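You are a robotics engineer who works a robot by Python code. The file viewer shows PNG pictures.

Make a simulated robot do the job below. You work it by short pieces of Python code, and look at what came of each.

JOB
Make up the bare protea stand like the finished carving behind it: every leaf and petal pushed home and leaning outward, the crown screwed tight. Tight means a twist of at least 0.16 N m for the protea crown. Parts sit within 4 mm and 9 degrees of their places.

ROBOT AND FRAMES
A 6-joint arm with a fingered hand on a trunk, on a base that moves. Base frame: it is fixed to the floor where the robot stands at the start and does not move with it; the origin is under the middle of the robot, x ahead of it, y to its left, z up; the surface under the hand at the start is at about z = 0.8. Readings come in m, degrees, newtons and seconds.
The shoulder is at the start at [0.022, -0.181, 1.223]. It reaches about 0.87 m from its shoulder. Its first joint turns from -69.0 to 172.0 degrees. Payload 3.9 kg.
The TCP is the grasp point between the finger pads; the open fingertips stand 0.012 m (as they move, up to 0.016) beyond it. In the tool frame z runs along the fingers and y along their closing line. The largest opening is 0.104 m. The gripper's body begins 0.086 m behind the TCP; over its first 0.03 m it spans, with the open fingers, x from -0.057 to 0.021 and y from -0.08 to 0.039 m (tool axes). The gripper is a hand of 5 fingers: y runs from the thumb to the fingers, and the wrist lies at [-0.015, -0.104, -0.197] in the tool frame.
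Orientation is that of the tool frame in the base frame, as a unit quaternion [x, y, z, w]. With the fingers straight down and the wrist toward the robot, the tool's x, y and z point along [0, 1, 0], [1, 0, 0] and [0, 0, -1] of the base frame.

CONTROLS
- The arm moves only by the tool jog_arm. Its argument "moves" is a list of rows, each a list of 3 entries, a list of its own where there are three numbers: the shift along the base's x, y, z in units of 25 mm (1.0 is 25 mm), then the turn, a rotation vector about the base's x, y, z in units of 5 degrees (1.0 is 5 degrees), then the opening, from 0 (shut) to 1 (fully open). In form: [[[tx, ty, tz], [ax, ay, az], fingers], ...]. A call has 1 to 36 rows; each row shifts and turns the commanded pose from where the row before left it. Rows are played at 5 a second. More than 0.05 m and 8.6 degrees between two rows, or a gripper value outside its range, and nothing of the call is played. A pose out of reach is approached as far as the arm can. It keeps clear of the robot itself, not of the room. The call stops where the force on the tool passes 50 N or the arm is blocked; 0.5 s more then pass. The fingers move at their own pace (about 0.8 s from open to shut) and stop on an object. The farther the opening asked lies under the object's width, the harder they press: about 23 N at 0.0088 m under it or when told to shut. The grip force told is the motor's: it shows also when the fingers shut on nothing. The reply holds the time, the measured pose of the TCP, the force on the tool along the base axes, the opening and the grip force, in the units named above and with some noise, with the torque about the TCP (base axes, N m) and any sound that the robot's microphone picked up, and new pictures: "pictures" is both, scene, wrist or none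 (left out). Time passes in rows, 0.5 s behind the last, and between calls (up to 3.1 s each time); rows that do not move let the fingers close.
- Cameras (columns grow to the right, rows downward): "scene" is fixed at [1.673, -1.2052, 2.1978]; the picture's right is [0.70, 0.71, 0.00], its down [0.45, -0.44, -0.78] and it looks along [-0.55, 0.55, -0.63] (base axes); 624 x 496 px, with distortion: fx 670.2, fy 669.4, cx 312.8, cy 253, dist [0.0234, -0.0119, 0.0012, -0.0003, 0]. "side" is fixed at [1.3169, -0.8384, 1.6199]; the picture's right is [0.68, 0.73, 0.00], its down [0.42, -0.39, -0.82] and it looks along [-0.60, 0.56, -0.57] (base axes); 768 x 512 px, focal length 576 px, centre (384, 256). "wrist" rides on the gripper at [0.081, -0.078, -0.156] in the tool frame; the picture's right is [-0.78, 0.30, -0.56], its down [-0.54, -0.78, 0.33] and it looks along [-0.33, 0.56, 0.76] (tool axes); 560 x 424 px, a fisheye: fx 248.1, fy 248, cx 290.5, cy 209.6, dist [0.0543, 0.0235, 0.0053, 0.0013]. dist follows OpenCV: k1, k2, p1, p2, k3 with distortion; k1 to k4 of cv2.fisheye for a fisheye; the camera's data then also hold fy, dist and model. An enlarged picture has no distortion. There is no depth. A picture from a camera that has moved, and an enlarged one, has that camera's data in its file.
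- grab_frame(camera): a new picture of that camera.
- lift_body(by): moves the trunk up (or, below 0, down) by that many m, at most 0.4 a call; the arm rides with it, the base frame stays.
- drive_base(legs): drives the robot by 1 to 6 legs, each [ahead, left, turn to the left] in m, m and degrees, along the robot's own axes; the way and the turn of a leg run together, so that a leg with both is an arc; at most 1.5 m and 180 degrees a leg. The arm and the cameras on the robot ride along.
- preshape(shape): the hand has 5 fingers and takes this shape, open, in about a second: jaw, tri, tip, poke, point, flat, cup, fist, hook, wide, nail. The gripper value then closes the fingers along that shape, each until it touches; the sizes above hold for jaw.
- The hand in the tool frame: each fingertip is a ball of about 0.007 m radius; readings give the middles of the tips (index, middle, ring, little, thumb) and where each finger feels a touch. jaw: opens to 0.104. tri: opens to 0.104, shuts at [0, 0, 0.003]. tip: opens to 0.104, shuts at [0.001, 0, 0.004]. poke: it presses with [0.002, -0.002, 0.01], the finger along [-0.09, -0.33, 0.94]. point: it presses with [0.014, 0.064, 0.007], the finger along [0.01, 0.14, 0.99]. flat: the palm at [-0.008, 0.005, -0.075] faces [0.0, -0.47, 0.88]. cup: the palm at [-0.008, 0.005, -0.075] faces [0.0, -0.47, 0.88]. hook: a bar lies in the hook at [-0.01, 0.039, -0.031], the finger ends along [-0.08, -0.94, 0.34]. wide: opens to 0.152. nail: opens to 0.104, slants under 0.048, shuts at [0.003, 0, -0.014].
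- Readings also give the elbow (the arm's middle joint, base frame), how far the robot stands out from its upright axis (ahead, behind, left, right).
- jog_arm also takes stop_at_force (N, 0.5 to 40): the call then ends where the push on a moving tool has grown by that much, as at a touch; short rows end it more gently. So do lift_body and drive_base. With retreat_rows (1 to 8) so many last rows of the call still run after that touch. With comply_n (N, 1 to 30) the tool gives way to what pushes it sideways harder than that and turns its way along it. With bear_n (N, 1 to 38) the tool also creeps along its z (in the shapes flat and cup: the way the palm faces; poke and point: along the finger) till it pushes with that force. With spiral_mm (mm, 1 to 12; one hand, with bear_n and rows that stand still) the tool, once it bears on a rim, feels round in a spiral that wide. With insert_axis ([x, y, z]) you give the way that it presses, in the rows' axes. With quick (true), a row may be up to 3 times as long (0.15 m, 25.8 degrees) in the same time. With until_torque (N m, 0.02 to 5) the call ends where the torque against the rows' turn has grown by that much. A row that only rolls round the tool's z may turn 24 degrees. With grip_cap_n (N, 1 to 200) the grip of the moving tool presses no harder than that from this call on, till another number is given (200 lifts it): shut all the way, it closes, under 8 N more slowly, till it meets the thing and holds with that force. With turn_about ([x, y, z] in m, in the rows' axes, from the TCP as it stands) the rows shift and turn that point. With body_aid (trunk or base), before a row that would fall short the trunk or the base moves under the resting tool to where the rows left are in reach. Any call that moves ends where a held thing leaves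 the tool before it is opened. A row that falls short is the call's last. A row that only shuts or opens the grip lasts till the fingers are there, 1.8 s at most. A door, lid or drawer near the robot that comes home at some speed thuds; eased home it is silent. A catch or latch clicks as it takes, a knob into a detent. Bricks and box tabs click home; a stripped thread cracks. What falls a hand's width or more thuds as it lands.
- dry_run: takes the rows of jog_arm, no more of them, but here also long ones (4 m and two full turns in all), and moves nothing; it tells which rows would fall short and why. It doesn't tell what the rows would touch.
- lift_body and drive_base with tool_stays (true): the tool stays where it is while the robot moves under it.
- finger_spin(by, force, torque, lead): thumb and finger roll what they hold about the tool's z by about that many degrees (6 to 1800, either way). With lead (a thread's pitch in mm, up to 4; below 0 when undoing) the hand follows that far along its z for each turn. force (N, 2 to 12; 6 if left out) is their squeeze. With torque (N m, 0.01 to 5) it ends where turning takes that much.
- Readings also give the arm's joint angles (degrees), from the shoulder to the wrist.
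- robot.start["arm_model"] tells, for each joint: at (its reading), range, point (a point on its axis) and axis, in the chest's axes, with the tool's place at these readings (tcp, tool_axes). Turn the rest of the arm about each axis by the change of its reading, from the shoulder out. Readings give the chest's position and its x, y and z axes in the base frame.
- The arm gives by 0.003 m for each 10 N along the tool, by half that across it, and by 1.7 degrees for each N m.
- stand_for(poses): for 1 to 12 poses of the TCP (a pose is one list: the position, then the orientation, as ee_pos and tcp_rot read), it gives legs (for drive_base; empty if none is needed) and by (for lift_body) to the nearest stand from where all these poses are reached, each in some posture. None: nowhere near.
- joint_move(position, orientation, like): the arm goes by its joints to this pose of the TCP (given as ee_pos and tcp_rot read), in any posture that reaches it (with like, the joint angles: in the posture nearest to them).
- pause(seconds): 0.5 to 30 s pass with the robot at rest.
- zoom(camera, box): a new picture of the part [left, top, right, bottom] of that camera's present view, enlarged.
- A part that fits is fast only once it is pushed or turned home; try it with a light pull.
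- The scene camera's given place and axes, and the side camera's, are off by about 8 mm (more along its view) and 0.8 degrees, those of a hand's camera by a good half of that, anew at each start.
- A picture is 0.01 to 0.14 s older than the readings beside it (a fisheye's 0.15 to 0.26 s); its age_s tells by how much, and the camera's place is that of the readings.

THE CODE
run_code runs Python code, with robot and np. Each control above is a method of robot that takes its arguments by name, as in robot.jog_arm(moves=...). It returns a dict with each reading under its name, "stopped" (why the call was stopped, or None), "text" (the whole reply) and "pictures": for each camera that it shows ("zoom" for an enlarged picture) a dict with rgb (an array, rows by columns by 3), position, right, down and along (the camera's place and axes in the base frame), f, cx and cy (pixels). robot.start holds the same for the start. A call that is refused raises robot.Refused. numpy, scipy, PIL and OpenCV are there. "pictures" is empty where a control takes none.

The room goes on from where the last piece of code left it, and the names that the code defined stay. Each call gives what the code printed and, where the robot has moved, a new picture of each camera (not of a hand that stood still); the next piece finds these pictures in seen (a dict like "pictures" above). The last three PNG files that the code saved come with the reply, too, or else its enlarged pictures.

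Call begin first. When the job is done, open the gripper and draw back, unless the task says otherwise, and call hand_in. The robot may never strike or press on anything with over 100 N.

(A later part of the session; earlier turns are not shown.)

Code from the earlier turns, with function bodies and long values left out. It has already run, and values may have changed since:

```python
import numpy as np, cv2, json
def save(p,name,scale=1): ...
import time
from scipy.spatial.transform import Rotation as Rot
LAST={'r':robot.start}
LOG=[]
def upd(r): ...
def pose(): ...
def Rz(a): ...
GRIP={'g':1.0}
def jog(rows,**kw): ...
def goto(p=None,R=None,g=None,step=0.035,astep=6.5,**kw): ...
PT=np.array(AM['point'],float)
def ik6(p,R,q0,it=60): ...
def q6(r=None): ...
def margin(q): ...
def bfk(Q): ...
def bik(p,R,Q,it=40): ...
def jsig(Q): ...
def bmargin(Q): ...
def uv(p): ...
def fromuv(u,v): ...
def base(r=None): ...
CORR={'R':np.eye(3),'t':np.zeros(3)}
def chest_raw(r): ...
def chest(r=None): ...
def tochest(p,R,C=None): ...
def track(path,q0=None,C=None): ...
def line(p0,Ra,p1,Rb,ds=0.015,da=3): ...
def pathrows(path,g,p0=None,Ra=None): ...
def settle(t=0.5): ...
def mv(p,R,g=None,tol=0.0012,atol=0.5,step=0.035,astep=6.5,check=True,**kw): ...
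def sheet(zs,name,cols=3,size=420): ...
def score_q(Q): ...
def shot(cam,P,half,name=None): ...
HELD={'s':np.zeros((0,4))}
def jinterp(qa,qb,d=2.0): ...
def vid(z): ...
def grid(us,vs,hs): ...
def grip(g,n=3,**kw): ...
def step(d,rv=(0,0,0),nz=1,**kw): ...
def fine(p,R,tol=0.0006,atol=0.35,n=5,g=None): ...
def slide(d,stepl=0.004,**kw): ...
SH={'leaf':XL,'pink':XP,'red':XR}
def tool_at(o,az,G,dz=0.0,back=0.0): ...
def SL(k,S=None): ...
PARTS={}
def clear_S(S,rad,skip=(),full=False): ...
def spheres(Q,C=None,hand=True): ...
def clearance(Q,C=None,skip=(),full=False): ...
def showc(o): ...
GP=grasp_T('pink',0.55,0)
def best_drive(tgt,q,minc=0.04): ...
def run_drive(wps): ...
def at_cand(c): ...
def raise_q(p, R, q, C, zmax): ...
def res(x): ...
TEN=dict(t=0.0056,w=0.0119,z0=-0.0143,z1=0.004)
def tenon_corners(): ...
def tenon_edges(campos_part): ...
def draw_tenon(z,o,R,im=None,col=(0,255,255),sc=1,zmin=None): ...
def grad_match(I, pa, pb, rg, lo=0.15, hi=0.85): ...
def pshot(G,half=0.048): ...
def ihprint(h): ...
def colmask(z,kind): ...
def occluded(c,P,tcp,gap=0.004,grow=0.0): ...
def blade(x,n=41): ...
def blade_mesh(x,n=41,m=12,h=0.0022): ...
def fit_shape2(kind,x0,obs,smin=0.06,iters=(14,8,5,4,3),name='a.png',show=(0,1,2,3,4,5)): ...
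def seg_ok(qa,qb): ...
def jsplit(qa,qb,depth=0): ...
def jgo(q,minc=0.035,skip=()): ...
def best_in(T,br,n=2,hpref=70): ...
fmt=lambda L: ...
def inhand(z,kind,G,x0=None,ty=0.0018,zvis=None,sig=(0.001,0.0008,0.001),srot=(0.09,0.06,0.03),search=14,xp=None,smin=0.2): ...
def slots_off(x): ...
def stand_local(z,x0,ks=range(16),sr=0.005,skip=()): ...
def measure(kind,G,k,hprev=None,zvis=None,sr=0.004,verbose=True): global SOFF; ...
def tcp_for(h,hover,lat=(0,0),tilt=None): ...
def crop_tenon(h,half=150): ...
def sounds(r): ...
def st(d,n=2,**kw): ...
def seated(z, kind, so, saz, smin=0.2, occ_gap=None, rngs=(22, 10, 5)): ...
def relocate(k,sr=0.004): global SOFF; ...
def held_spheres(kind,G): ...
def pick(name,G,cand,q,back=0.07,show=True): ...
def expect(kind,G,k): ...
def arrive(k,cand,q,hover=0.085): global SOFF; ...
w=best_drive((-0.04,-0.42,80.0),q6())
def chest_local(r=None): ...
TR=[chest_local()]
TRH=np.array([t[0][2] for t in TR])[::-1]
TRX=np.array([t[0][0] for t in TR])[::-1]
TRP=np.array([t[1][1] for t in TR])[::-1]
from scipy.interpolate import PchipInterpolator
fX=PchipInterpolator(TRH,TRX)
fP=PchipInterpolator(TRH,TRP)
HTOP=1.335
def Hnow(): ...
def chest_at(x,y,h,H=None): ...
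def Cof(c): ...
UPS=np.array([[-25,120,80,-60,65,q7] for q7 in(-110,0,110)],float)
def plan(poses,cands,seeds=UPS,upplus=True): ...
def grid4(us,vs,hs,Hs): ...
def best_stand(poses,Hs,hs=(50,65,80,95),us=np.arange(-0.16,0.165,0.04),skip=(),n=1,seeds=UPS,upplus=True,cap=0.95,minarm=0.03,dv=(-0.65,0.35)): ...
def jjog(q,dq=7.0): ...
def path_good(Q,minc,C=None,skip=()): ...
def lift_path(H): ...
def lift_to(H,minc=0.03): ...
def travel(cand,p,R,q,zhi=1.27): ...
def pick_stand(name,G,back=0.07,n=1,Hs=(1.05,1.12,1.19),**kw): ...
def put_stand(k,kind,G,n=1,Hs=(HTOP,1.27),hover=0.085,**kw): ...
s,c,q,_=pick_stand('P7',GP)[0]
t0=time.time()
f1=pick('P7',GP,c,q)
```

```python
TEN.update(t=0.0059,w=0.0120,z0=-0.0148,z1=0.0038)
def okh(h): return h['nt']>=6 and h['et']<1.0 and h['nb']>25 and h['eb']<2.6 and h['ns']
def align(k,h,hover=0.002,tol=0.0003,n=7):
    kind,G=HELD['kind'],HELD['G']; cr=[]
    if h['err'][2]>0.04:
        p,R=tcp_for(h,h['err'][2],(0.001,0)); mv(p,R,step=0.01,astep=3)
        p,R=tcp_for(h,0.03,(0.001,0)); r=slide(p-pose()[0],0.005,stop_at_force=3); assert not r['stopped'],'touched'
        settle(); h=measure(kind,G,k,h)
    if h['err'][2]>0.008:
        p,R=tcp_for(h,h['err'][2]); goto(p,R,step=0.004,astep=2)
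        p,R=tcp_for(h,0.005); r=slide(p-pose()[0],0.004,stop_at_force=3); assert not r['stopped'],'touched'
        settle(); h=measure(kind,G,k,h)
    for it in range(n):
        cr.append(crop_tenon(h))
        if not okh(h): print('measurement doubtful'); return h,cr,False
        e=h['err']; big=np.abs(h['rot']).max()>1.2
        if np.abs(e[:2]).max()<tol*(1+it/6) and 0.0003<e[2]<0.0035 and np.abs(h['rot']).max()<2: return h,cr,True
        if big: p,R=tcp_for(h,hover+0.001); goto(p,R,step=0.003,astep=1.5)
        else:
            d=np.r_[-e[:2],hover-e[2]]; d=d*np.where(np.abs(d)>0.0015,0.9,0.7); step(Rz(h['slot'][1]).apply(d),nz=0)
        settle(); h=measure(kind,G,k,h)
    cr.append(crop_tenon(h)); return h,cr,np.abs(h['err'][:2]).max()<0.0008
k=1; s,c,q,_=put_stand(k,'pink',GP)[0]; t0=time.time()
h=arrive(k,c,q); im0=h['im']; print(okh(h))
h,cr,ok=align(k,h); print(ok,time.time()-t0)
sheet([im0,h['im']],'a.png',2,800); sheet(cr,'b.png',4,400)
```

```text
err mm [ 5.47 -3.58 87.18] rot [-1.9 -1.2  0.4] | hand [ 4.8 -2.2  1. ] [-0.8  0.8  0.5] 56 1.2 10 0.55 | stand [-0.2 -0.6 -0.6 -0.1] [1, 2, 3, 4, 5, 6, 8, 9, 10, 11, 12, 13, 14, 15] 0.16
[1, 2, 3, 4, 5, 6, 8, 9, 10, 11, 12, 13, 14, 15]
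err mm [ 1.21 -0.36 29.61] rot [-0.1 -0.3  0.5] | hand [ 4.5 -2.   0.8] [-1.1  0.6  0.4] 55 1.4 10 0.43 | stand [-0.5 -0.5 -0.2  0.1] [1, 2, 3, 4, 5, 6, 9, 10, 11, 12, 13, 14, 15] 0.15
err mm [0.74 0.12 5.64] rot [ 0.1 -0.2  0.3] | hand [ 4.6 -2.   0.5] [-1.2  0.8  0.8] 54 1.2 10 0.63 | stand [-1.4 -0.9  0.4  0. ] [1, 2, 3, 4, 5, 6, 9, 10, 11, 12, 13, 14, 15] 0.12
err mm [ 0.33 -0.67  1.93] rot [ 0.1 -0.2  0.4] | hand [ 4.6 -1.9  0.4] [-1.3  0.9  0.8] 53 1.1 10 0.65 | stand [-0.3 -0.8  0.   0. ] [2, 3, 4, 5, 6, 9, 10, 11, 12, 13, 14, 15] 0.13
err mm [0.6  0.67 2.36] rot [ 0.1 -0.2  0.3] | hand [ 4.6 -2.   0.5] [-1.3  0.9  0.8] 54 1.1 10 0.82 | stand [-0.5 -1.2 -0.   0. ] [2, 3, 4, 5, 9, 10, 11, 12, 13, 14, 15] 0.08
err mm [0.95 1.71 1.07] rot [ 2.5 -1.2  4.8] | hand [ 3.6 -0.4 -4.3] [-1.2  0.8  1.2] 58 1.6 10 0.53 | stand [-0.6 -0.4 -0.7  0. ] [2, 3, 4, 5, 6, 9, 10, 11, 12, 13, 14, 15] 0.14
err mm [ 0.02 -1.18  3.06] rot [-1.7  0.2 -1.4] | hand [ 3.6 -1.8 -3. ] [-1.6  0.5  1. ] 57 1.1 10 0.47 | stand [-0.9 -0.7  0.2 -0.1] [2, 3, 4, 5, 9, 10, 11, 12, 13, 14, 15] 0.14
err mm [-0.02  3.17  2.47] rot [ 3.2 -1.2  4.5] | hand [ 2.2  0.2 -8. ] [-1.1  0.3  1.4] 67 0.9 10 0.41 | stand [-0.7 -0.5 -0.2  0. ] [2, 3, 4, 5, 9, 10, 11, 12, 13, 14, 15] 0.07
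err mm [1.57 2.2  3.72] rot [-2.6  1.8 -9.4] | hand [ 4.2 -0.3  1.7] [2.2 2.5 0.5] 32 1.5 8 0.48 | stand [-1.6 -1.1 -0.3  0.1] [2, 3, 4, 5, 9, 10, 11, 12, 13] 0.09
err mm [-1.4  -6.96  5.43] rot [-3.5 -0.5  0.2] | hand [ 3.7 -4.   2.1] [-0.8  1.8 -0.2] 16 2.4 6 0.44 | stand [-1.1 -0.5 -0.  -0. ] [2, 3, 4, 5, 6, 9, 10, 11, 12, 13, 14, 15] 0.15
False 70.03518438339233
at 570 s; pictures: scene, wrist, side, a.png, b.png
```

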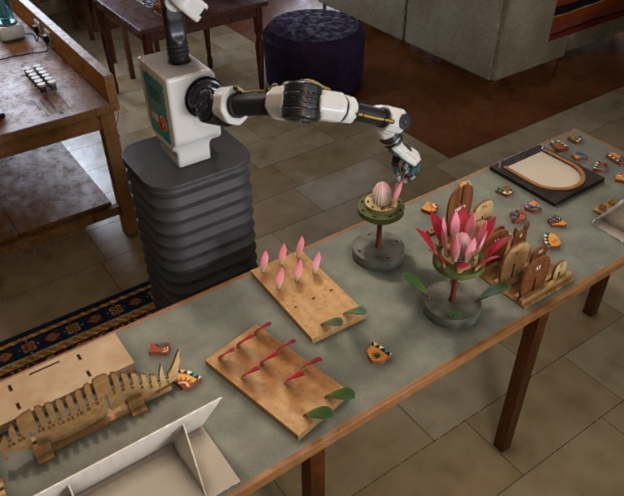

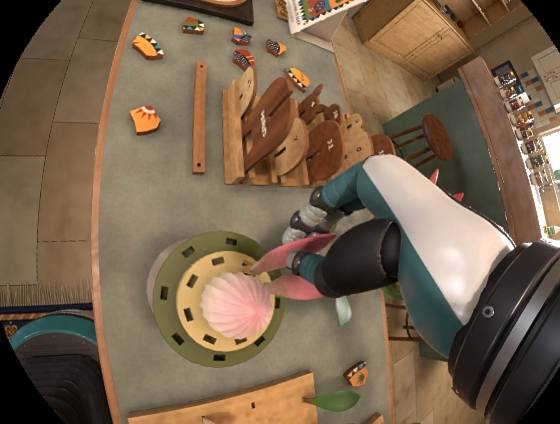

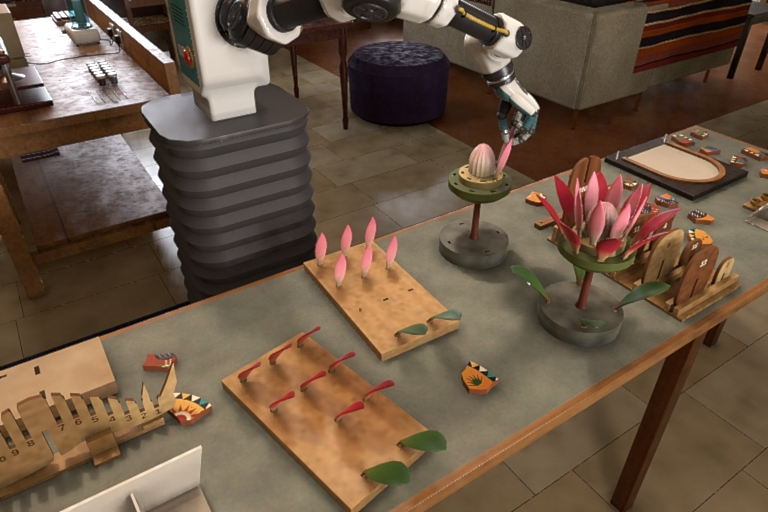

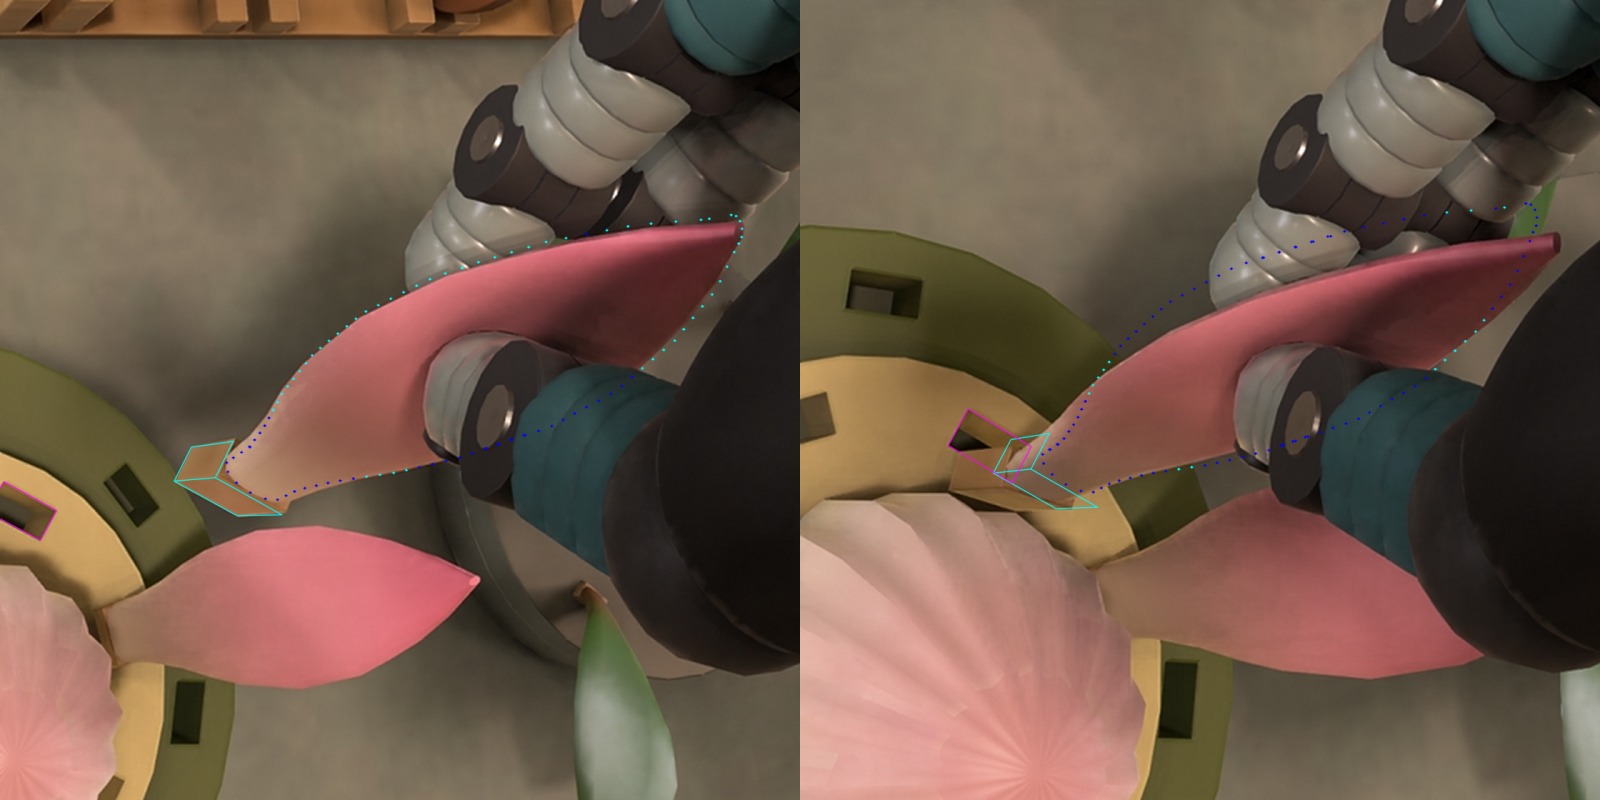

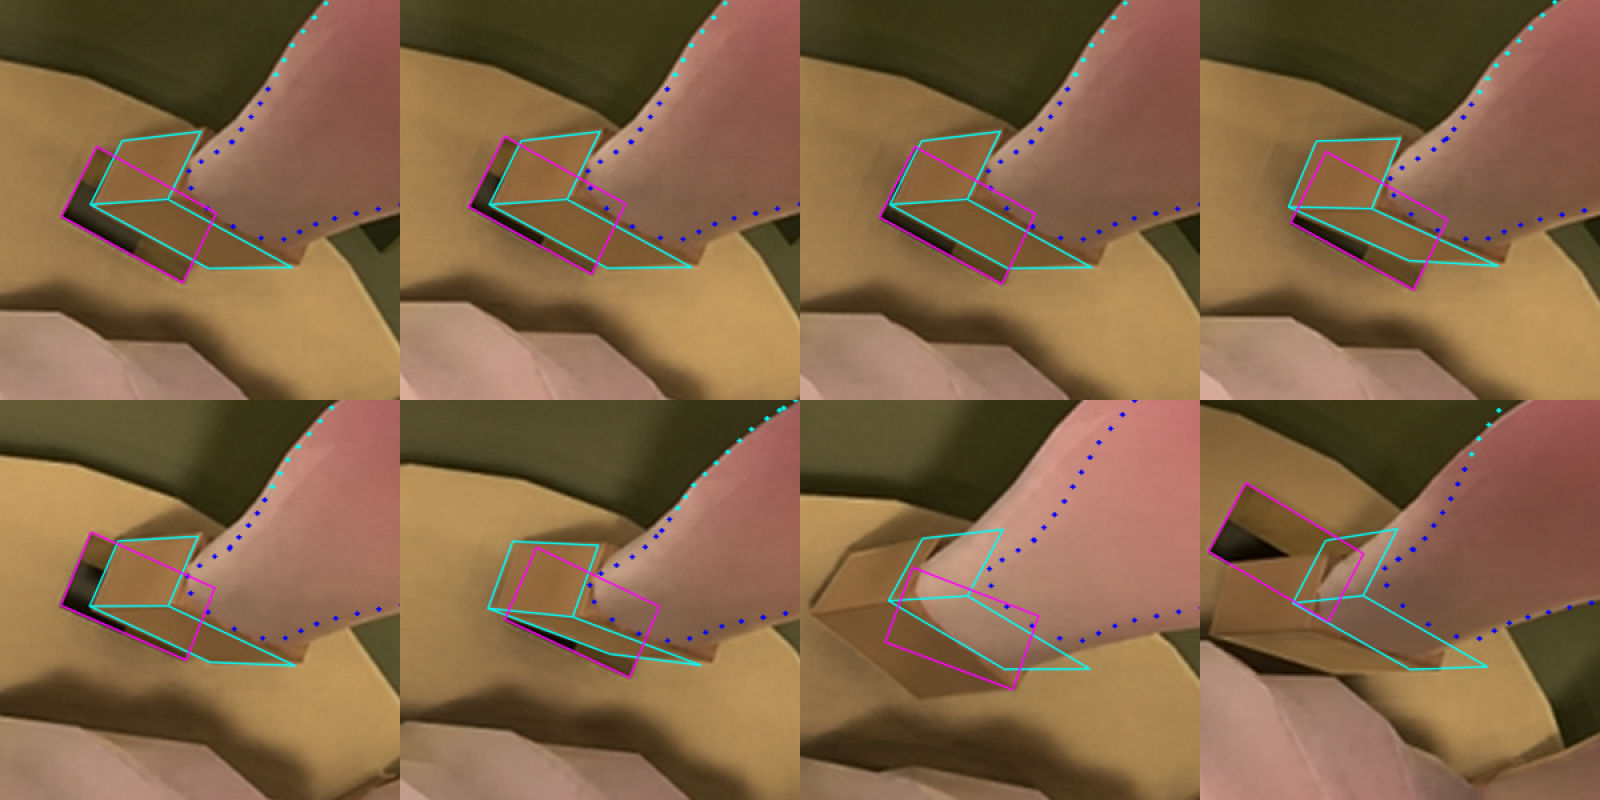

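```python
import time, inspect
r=robot.pause(seconds=0.5)
print(r['text'])
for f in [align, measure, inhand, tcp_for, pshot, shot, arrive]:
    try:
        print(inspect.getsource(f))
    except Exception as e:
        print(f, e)
```

```text
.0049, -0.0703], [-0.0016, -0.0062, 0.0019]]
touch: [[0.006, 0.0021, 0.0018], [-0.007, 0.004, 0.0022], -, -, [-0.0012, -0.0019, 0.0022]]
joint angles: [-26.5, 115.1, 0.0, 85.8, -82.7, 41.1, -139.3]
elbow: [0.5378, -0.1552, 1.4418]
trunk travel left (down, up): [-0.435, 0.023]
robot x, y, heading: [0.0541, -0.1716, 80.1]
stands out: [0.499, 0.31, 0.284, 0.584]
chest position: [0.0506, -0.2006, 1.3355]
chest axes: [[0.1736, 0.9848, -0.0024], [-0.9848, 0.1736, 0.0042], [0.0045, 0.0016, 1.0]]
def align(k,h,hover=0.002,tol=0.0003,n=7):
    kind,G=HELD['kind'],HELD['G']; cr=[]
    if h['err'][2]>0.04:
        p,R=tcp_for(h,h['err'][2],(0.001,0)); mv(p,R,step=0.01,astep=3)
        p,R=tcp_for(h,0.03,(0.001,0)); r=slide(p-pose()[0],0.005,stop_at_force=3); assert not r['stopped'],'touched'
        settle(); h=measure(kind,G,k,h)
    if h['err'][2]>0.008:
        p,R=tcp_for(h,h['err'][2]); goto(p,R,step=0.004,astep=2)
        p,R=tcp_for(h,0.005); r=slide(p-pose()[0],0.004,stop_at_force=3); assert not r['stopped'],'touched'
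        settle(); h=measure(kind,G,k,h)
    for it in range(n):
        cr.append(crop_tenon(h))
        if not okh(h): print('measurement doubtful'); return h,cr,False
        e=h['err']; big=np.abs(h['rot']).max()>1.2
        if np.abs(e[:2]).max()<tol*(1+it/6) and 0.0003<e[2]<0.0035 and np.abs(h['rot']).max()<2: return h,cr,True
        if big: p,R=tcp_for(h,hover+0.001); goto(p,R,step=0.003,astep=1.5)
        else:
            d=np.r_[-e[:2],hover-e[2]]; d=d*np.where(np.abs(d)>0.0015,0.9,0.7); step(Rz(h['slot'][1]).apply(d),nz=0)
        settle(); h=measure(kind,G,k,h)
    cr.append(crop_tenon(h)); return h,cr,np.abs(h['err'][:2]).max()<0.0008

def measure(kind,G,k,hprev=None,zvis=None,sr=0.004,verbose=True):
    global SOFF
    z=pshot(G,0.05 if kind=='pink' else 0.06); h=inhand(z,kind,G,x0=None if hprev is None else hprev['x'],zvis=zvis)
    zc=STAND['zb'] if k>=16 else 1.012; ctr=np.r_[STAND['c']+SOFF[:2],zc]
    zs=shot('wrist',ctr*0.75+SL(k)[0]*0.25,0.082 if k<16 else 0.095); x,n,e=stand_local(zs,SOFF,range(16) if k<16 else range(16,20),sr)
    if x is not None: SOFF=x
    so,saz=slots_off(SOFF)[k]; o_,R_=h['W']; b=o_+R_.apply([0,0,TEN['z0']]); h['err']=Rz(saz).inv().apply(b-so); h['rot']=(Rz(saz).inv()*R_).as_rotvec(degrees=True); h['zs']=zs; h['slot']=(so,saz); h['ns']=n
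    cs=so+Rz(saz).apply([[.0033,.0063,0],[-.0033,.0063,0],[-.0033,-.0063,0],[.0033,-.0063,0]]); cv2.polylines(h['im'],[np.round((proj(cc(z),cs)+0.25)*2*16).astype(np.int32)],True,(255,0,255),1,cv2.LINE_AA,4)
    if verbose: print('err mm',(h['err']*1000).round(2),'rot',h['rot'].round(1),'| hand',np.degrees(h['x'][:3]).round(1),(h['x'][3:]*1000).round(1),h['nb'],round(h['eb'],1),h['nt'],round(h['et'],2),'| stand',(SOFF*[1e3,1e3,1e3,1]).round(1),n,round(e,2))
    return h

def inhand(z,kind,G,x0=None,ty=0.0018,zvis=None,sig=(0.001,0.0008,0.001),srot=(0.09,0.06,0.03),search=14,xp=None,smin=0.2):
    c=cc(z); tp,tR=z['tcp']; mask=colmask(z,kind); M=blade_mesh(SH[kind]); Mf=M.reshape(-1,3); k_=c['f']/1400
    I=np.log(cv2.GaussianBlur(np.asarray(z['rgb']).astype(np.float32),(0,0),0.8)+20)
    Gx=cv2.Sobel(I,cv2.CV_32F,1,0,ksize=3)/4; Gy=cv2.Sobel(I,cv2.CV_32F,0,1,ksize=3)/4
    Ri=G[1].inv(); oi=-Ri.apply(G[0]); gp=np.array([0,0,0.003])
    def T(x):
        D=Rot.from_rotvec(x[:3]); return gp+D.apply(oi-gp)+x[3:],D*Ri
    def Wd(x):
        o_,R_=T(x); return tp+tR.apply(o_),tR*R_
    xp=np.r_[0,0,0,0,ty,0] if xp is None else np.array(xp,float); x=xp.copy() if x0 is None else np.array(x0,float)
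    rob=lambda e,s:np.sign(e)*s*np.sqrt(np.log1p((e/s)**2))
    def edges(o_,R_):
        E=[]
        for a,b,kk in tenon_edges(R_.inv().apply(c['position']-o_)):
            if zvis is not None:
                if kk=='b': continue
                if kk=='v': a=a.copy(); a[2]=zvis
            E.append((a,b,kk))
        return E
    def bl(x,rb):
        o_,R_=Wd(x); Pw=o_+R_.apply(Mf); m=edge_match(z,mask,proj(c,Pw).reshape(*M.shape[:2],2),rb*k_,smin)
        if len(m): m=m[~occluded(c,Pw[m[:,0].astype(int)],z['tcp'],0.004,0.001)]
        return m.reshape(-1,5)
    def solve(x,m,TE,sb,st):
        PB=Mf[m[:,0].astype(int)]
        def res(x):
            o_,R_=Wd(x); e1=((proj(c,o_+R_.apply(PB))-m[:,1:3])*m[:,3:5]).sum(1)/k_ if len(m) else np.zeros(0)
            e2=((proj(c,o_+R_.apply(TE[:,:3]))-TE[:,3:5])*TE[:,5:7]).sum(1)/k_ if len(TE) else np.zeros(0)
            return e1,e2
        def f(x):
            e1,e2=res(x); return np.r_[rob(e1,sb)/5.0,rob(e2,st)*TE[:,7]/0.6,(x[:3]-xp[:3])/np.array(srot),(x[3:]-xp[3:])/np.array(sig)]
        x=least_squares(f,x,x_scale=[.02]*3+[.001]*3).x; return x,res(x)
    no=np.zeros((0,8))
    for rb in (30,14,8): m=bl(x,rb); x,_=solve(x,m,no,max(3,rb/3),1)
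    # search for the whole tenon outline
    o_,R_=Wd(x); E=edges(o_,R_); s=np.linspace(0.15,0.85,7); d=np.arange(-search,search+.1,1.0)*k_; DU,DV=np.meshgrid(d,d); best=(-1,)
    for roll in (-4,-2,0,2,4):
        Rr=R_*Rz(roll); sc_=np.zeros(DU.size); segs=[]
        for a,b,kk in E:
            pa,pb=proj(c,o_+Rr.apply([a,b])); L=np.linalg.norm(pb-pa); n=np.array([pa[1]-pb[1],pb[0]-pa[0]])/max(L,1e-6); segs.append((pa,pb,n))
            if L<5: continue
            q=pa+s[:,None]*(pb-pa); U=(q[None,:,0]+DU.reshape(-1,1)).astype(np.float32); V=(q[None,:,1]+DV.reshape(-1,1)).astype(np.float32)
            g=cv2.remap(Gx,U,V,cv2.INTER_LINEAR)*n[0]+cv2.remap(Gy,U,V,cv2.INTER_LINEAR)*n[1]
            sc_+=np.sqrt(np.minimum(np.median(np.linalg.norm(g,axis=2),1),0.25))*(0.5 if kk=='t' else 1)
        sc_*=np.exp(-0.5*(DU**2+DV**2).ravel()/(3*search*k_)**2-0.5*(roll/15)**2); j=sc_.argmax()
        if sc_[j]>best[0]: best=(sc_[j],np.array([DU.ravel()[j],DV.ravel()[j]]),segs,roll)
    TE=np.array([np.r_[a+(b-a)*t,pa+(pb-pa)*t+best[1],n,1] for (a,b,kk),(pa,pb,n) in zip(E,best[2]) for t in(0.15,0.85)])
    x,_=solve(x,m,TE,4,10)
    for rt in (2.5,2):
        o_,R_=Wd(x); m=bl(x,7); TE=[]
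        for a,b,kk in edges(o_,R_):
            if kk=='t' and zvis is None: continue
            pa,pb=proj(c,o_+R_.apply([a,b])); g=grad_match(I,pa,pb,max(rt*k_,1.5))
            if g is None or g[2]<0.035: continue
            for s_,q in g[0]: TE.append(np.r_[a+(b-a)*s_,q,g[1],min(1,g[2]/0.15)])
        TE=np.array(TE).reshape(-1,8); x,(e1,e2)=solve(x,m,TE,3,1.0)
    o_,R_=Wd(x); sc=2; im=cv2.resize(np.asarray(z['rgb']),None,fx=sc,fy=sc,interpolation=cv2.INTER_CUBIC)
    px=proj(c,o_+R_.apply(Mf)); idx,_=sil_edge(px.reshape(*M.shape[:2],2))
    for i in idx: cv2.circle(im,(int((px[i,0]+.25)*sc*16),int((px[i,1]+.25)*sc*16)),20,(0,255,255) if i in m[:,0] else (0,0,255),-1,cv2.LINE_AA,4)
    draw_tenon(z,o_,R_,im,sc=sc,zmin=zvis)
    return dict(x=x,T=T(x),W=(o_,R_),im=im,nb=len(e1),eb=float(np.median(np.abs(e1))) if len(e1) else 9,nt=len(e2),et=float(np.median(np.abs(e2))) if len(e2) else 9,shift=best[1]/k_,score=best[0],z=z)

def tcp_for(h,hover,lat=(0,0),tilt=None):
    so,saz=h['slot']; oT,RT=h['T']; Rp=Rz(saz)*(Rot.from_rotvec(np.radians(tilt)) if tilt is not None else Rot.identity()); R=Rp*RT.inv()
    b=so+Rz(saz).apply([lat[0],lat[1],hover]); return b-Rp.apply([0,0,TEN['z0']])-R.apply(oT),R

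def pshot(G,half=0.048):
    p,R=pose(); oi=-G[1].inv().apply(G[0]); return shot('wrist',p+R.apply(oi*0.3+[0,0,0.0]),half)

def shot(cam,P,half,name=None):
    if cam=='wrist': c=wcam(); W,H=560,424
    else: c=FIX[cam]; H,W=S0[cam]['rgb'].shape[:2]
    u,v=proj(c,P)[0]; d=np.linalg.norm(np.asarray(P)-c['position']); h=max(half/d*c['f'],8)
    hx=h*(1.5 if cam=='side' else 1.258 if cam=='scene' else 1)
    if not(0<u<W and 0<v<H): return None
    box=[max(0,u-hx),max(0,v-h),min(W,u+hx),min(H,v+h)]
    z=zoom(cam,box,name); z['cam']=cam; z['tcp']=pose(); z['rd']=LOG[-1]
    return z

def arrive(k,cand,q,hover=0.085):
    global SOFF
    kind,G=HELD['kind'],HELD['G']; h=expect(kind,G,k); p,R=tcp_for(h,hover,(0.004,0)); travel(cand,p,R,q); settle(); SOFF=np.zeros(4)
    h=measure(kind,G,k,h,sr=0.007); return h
at 570 s; pictures: scene, wrist, side
```

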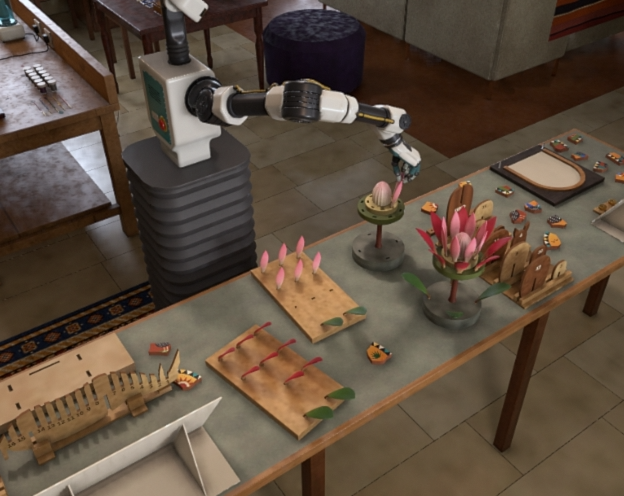

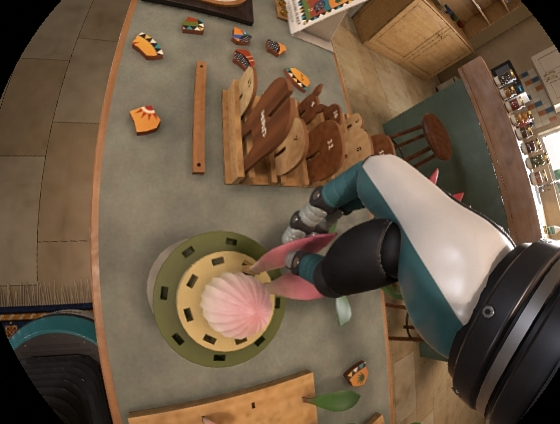

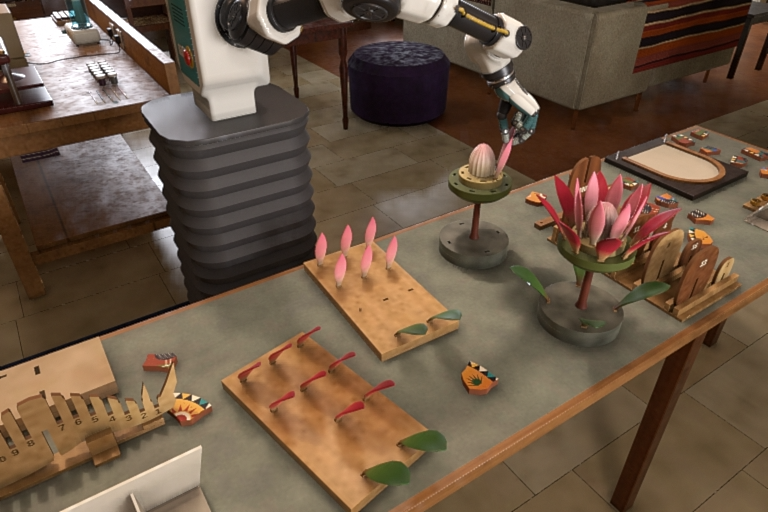

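```python
print(r['text'][:900])
z=pshot(GP,0.055); 
z2=shot('side',pose()[0]-[0,0,0.02],0.07)
z3=shot('scene',pose()[0]-[0,0,0.02],0.07)
sheet([z['rgb'],z2['rgb'],z3['rgb']],'a',cols=3,size=640) if False else None
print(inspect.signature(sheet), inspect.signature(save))
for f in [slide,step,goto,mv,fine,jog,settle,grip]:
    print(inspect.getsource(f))
```

```text
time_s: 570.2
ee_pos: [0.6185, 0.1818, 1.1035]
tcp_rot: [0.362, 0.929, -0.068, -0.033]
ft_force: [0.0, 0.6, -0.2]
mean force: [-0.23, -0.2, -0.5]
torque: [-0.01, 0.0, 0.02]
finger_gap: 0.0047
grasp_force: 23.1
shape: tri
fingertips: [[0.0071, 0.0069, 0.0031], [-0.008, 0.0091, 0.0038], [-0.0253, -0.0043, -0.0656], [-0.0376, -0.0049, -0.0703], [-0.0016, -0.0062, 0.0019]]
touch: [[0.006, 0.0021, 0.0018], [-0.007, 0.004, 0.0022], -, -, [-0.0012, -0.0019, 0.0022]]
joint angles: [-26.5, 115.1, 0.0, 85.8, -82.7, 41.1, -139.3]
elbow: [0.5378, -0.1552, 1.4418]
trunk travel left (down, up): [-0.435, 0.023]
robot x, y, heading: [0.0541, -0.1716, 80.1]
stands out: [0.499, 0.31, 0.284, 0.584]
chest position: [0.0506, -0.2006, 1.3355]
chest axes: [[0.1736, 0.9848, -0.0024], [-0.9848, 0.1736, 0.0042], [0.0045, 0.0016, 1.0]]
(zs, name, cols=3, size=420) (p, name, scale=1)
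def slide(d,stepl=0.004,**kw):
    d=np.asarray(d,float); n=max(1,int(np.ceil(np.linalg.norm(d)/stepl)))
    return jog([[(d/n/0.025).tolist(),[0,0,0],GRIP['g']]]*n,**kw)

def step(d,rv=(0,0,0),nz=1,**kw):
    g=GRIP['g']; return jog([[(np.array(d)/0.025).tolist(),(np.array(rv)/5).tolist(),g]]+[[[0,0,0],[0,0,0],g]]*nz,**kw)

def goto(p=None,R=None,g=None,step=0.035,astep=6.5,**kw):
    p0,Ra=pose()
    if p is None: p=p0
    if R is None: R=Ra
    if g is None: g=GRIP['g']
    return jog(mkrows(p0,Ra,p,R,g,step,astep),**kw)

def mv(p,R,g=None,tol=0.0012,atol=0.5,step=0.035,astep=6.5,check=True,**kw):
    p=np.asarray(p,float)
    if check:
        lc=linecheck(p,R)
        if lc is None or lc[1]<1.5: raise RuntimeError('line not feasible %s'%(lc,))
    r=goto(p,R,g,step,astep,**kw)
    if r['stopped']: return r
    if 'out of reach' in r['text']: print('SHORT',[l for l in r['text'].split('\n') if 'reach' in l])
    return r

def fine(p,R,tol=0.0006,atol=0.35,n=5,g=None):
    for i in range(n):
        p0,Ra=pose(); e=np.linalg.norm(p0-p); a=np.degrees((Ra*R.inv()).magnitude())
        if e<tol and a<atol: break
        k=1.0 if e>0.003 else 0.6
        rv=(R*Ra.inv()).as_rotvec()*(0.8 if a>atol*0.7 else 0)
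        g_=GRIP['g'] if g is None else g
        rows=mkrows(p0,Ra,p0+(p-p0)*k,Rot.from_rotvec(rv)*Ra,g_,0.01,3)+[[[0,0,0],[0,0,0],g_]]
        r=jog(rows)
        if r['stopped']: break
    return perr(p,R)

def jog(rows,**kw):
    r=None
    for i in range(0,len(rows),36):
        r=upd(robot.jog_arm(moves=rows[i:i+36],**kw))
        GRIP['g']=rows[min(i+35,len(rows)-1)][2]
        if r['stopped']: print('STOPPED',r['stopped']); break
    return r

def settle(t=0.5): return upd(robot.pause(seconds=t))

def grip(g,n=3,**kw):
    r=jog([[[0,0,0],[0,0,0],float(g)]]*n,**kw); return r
at 570 s; pictures: 709_zoom.png, 710_zoom.png, 711_zoom.png
```

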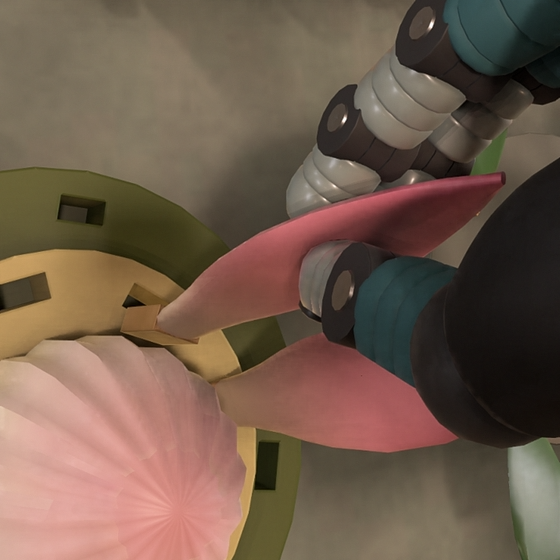

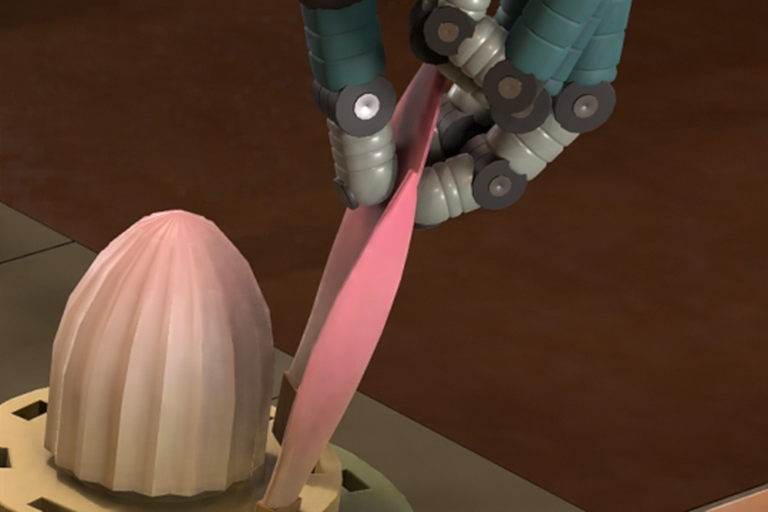

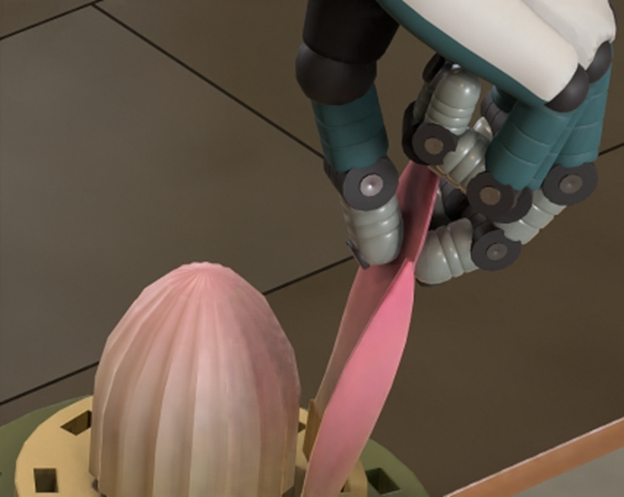

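```python
print(len(LOG), type(LOG[-1]), list(LOG[-1].keys()))
for l in LOG[-60::2]:
    ft=np.array(l['fingertips'])*1000
    print(l['time_s'], ft[0].round(1),ft[1].round(1),ft[4].round(1), l.get('grasp_force'))
```

```text
444 <class 'dict'> ['stopped', 'text', 'time_s', 'ee_pos', 'tcp_rot', 'ft_force', 'mean force', 'torque', 'finger_gap', 'grasp_force', 'shape', 'fingertips', 'touch', 'joint angles', 'elbow', 'trunk travel left (down, up)', 'robot x, y, heading', 'stands out', 'chest position', 'chest axes']
479.7 [ 9.6 18.4  3.4] [-8.2 18.   4. ] [ -0.3 -18.5   2.7] 0.2
483.0 [ 9.6 18.4  3.4] [-8.2 18.   4. ] [ -0.3 -18.5   2.7] 0.0
486.5 [ 9.1 19.   4.2] [-8.  18.9  3.7] [ -0.3 -20.    2.9] 0.0
495.2 [ 9.1 19.   4.2] [-8.  18.9  3.7] [ -0.3 -20.    2.9] 0.2
502.5 [ 9.1 19.   4.2] [-8.  18.9  3.7] [ -0.3 -20.    2.9] 0.1
504.5 [ 9.1 19.   4.2] [-8.  18.9  3.7] [ -0.3 -20.    2.9] 0.1
506.5 [ 9.1 19.   4.2] [-8.  18.9  3.7] [ -0.3 -20.    2.9] 0.1
508.6 [ 9.1 19.   4.2] [-8.  18.9  3.7] [ -0.3 -20.    2.9] 0.0
510.6 [ 9.1 19.   4.2] [-8.  18.9  3.7] [ -0.3 -20.    2.9] 0.1
515.2 [ 9.1 19.   4.2] [-8.  18.9  3.7] [ -0.3 -20.    2.9] 0.1
520.8 [ 9.1 19.   4.2] [-8.  18.9  3.7] [ -0.3 -20.    2.9] 0.2
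524.7 [ 9.1 19.   4.2] [-8.  18.9  3.7] [ -0.3 -20.    2.9] 0.0
526.6 [ 9.1 19.   4.2] [-8.  18.9  3.7] [ -0.3 -20.    2.9] 0.0
530.7 [ 9.1 19.   4.2] [-8.  18.9  3.7] [ -0.3 -20.    2.9] 0.0
531.7 [ 9.1 19.   4.2] [-8.  18.9  3.7] [ -0.3 -20.    2.9] 0.0
533.0 [ 9.1 19.   4.2] [-8.  18.9  3.7] [ -0.3 -20.    2.9] 0.1
538.1 [7.1 8.2 2.6] [-8.8  6.9  2. ] [-0.6 -5.7  1.5] 23.0
540.3 [7.1 8.2 2.6] [-8.7  7.5  1.9] [-0.6 -5.7  1.5] 22.7
546.3 [7.1 8.2 2.6] [-9.8  6.1  1.7] [-0.6 -5.7  1.5] 22.8
551.7 [7.9 7.8 3.8] [-9.8  6.1  1.7] [-0.9 -6.   0.7] 22.9
552.8 [7.9 7.8 3.8] [-9.8  6.1  1.7] [-0.9 -6.   0.7] 23.1
556.1 [7.5 6.7 3.8] [-9.8  6.1  1.7] [-0.9 -6.   0.7] 23.2
558.1 [7.5 6.7 3.8] [-9.8  6.1  1.7] [-0.9 -6.   0.7] 23.3
559.3 [7.5 6.7 3.8] [-9.8  6.1  1.7] [-0.9 -6.   0.7] 23.1
560.4 [7.5 6.7 3.8] [-9.8  6.1  1.7] [-0.9 -6.   0.7] 24.1
561.4 [9.8 5.8 1.6] [-9.8  6.1  1.7] [-1.7 -7.3  1.6] 22.9
563.1 [9.  5.5 3.8] [-9.8  6.1  1.7] [-0.5 -6.8  2.3] 22.9
564.8 [11.2  3.8  2.2] [-9.8  6.1  1.7] [-0.5 -6.8  2.3] 23.1
566.7 [9.8 8.3 2.9] [-9.3  6.5  1.8] [ 4.5 -5.8  2.4] 23.5
569.2 [7.2 5.9 1.8] [-9.2  9.5  2.3] [-1.6 -6.2  1.9] 22.9
at 570 s; pictures: none, as the robot has not moved
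```

```python
res=[]
for roll in (-20,-10,0,10):
    hh=inhand(z,'pink',GP,x0=np.r_[np.radians([4.6,-2,roll]),-0.0013,0.0009,0.0008],srot=(0.15,0.15,0.4),sig=(0.002,0.0015,0.002))
    print(roll,np.degrees(hh['x'][:3]).round(1),(hh['x'][3:]*1000).round(1),hh['nb'],round(hh['eb'],1),hh['nt'],round(hh['et'],2),hh['score'])
    res.append(hh['im'])
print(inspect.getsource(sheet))
sheet(res,'a',cols=2,size=700)
```

```text
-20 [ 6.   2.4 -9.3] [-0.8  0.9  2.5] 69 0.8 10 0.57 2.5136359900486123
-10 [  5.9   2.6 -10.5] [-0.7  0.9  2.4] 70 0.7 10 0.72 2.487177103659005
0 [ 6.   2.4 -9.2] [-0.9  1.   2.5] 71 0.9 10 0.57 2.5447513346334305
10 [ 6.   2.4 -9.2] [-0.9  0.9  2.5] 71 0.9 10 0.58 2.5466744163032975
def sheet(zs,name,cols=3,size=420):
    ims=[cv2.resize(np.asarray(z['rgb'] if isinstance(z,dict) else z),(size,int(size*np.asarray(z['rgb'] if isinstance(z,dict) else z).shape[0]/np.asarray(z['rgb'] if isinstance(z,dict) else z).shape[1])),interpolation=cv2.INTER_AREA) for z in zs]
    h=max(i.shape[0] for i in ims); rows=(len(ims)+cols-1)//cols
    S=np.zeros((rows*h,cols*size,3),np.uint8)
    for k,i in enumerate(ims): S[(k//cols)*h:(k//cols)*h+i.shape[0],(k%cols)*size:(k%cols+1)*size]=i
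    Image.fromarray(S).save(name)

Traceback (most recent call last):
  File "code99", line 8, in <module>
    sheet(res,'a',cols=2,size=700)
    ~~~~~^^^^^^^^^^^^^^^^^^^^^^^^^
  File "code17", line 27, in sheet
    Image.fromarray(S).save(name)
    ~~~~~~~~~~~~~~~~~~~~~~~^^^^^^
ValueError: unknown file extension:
at 570 s; pictures: none, as the robot has not moved
```

```python
sheet(res[2:3],'a.png',cols=1,size=1100)
for l in LOG[-16:]:
    ft=np.array(l['fingertips'])*1000
    print(l['time_s'], ft[0].round(1),ft[1].round(1),ft[4].round(1), l.get('grasp_force'), l['finger_gap'], [None if (t is None or isinstance(t,str)) else (np.array(t)*1000).round(1).tolist() for t in l['touch']])
print(SH['pink'], GP[0], GP[1].as_matrix().round(2))
```

```text
558.1 [7.5 6.7 3.8] [-9.8  6.1  1.7] [-0.9 -6.   0.7] 23.3 0.0059 [[6.2, 3.6, 3.0], [-9.2, 2.3, 1.9], None, None, [-0.5, -1.8, 2.0]]
558.6 [7.5 6.7 3.8] [-9.8  6.1  1.7] [-0.9 -6.   0.7] 22.7 0.0059 [[6.1, 3.4, 3.5], [-9.3, 2.7, 1.8], None, None, [-1.5, -1.7, 2.0]]
559.3 [7.5 6.7 3.8] [-9.8  6.1  1.7] [-0.9 -6.   0.7] 23.1 0.0059 [[6.4, 3.0, 3.5], [-8.9, 3.5, 1.9], None, None, [-1.0, -2.0, 1.6]]
559.8 [7.5 6.7 3.8] [-9.8  6.1  1.7] [-0.9 -6.   0.7] 23.1 0.0059 [[6.5, 2.5, 2.4], [-9.2, 3.5, 2.9], None, None, [-1.2, -1.1, 1.2]]
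560.4 [7.5 6.7 3.8] [-9.8  6.1  1.7] [-0.9 -6.   0.7] 24.1 0.0059 [[6.2, 3.1, 3.1], [-9.1, 3.2, 1.0], None, None, [-0.2, -2.6, 2.3]]
560.9 [7.7 7.7 3.3] [-9.8  6.1  1.7] [-0.9 -6.   0.7] 23.0 0.0058 [[7.0, 2.5, 1.8], [-8.8, 3.0, 2.0], None, None, [-0.2, -2.8, 1.9]]
561.4 [9.8 5.8 1.6] [-9.8  6.1  1.7] [-1.7 -7.3  1.6] 22.9 0.0056 [[8.3, 2.2, 2.1], [-10.0, 3.0, 1.3], None, None, [-1.3, -2.2, 1.0]]
561.9 [9.  5.5 3.8] [-9.8  6.1  1.7] [-0.5 -6.8  2.3] 23.2 0.0055 [[6.8, 2.6, 1.3], [-8.6, 2.9, 1.9], None, None, [-1.6, -2.5, 2.3]]
563.1 [9.  5.5 3.8] [-9.8  6.1  1.7] [-0.5 -6.8  2.3] 22.9 0.0055 [[6.5, 1.5, 1.8], [-8.9, 3.1, 2.3], None, None, [-0.9, -1.6, 2.7]]
563.6 [9.  5.5 3.8] [-9.8  6.1  1.7] [-0.5 -6.8  2.3] 22.6 0.0055 [[6.9, 2.0, 1.9], [-8.2, 2.9, 2.1], None, None, [-1.2, -1.6, 2.4]]
564.8 [11.2  3.8  2.2] [-9.8  6.1  1.7] [-0.5 -6.8  2.3] 23.1 0.0045 [[8.6, -0.3, 2.2], [-9.6, 2.8, 1.1], None, None, [-0.9, -2.6, 2.9]]
565.3 [11.2  3.8  2.2] [-9.8  6.1  1.7] [-0.5 -6.8  2.3] 22.6 0.0049 [[8.8, 0.3, 2.3], [-10.4, 3.2, 1.8], None, None, [0.0, -3.1, 2.7]]
566.7 [9.8 8.3 2.9] [-9.3  6.5  1.8] [ 4.5 -5.8  2.4] 23.5 0.004 [[9.3, 4.2, 2.4], [-7.0, 1.6, 1.2], None, None, [4.4, -0.4, 3.5]]
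567.2 [8.3 8.9 3. ] [-9.3  6.5  1.8] [ 3.8 -5.4  2. ] 22.6 0.0038 [[8.2, 3.8, 3.7], [-6.8, 1.9, 2.0], None, None, [3.1, -1.0, 1.7]]
569.2 [7.2 5.9 1.8] [-9.2  9.5  2.3] [-1.6 -6.2  1.9] 22.9 0.0048 [[6.3, 2.1, 1.2], [-8.0, 4.3, 1.4], None, None, [-2.2, -1.9, 2.1]]
569.7 [7.1 6.9 3.1] [-9.2  9.5  2.3] [-1.6 -6.2  1.9] 22.6 0.0048 [[6.3, 1.8, 1.6], [-8.1, 3.9, 1.6], None, None, [-0.5, -1.8, 2.6]]
[ 0.105  15.6443 -4.5148  3.3875  0.0052  0.0052  0.0071  0.0106  0.0135  0.0148  0.0138  0.0105  0.0063  0.0012  0.0024  0.0041  0.0036  0.0019
 -2.8291] [0.0171 0.     0.062 ] [[ 0.    0.98 -0.22]
 [ 1.    0.    0.  ]
 [ 0.   -0.22 -0.98]]
at 570 s; pictures: a.png
```

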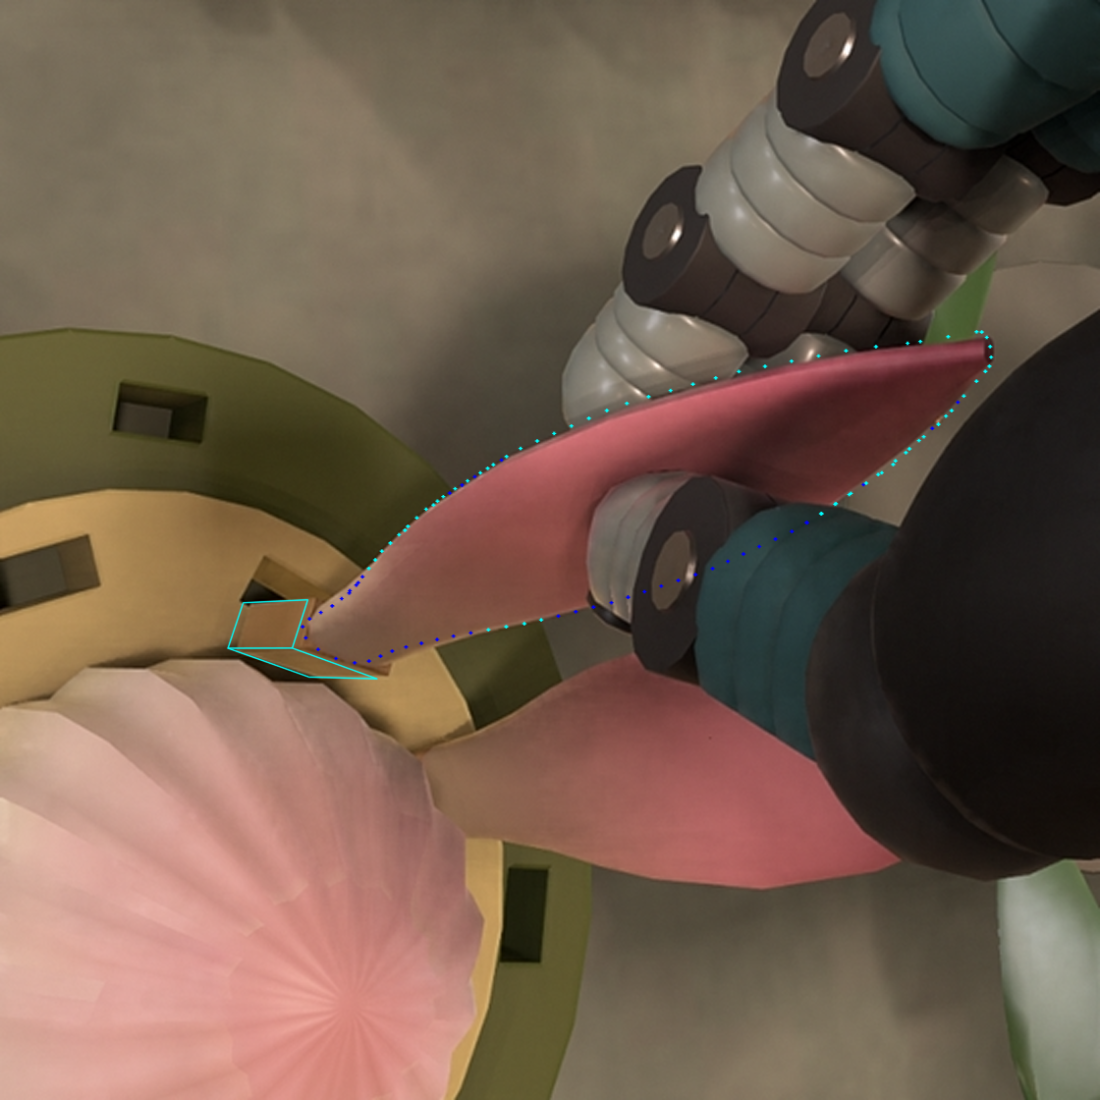

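```python
so,saz=SL(1)
r=slide(Rz(saz).apply([0.004,0,0.008]),0.003,stop_at_force=3)
def ftp(r): 
    ft=np.array(r['fingertips'])*1000
    print(r['time_s'], ft[0].round(1),ft[1].round(1),ft[4].round(1), r.get('grasp_force'), r['finger_gap'])
ftp(r)
r=grip(0,2,grip_cap_n=12); ftp(r)
for i in range(6): ftp(settle(1.0))
z=pshot(GP,0.05); hh=inhand(z,'pink',GP,x0=hh['x'],srot=(0.15,0.15,0.4),sig=(0.002,0.0015,0.002))
print(np.degrees(hh['x'][:3]).round(1),(hh['x'][3:]*1000).round(1),hh['nb'],round(hh['eb'],1),hh['nt'],round(hh['et'],2),hh['score'])
sheet([hh['im']],'a.png',1,800)
```

```text
571.2 [7.1 6.9 3.1] [-8.   8.1  2.6] [-1.1 -6.7  2.1] 22.7 0.0046
572.1 [7.9 8.4 2.6] [-8.   8.1  2.6] [ 1.5 -7.1  0.8] 12.9 0.0048
573.1 [8.1 6.9 2.7] [-8.6  7.7  3.1] [ 0.3 -6.5  1.6] 12.3 0.0064
574.1 [7.9 7.7 3. ] [-9.4  7.2  1.8] [ 0.3 -6.5  1.6] 12.1 0.0059
575.1 [7.9 7.7 3. ] [-9.3  8.2  2.1] [ 0.3 -6.5  1.6] 11.8 0.006
576.1 [8.1 6.5 3. ] [-9.3  8.2  2.1] [ 0.3 -6.5  1.6] 12.0 0.006
577.1 [8.1 6.5 3. ] [-9.3  8.2  2.1] [ 0.3 -6.5  1.6] 12.2 0.006
578.1 [8.1 6.5 3. ] [-9.3  8.2  2.1] [ 0.3 -6.5  1.6] 11.9 0.006
[ 3.7  0.5 -1.8] [-0.3  0.8  2.1] 58 1.5 10 0.52 2.7601190913141207
at 578 s; pictures: scene, wrist, side, a.png
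```

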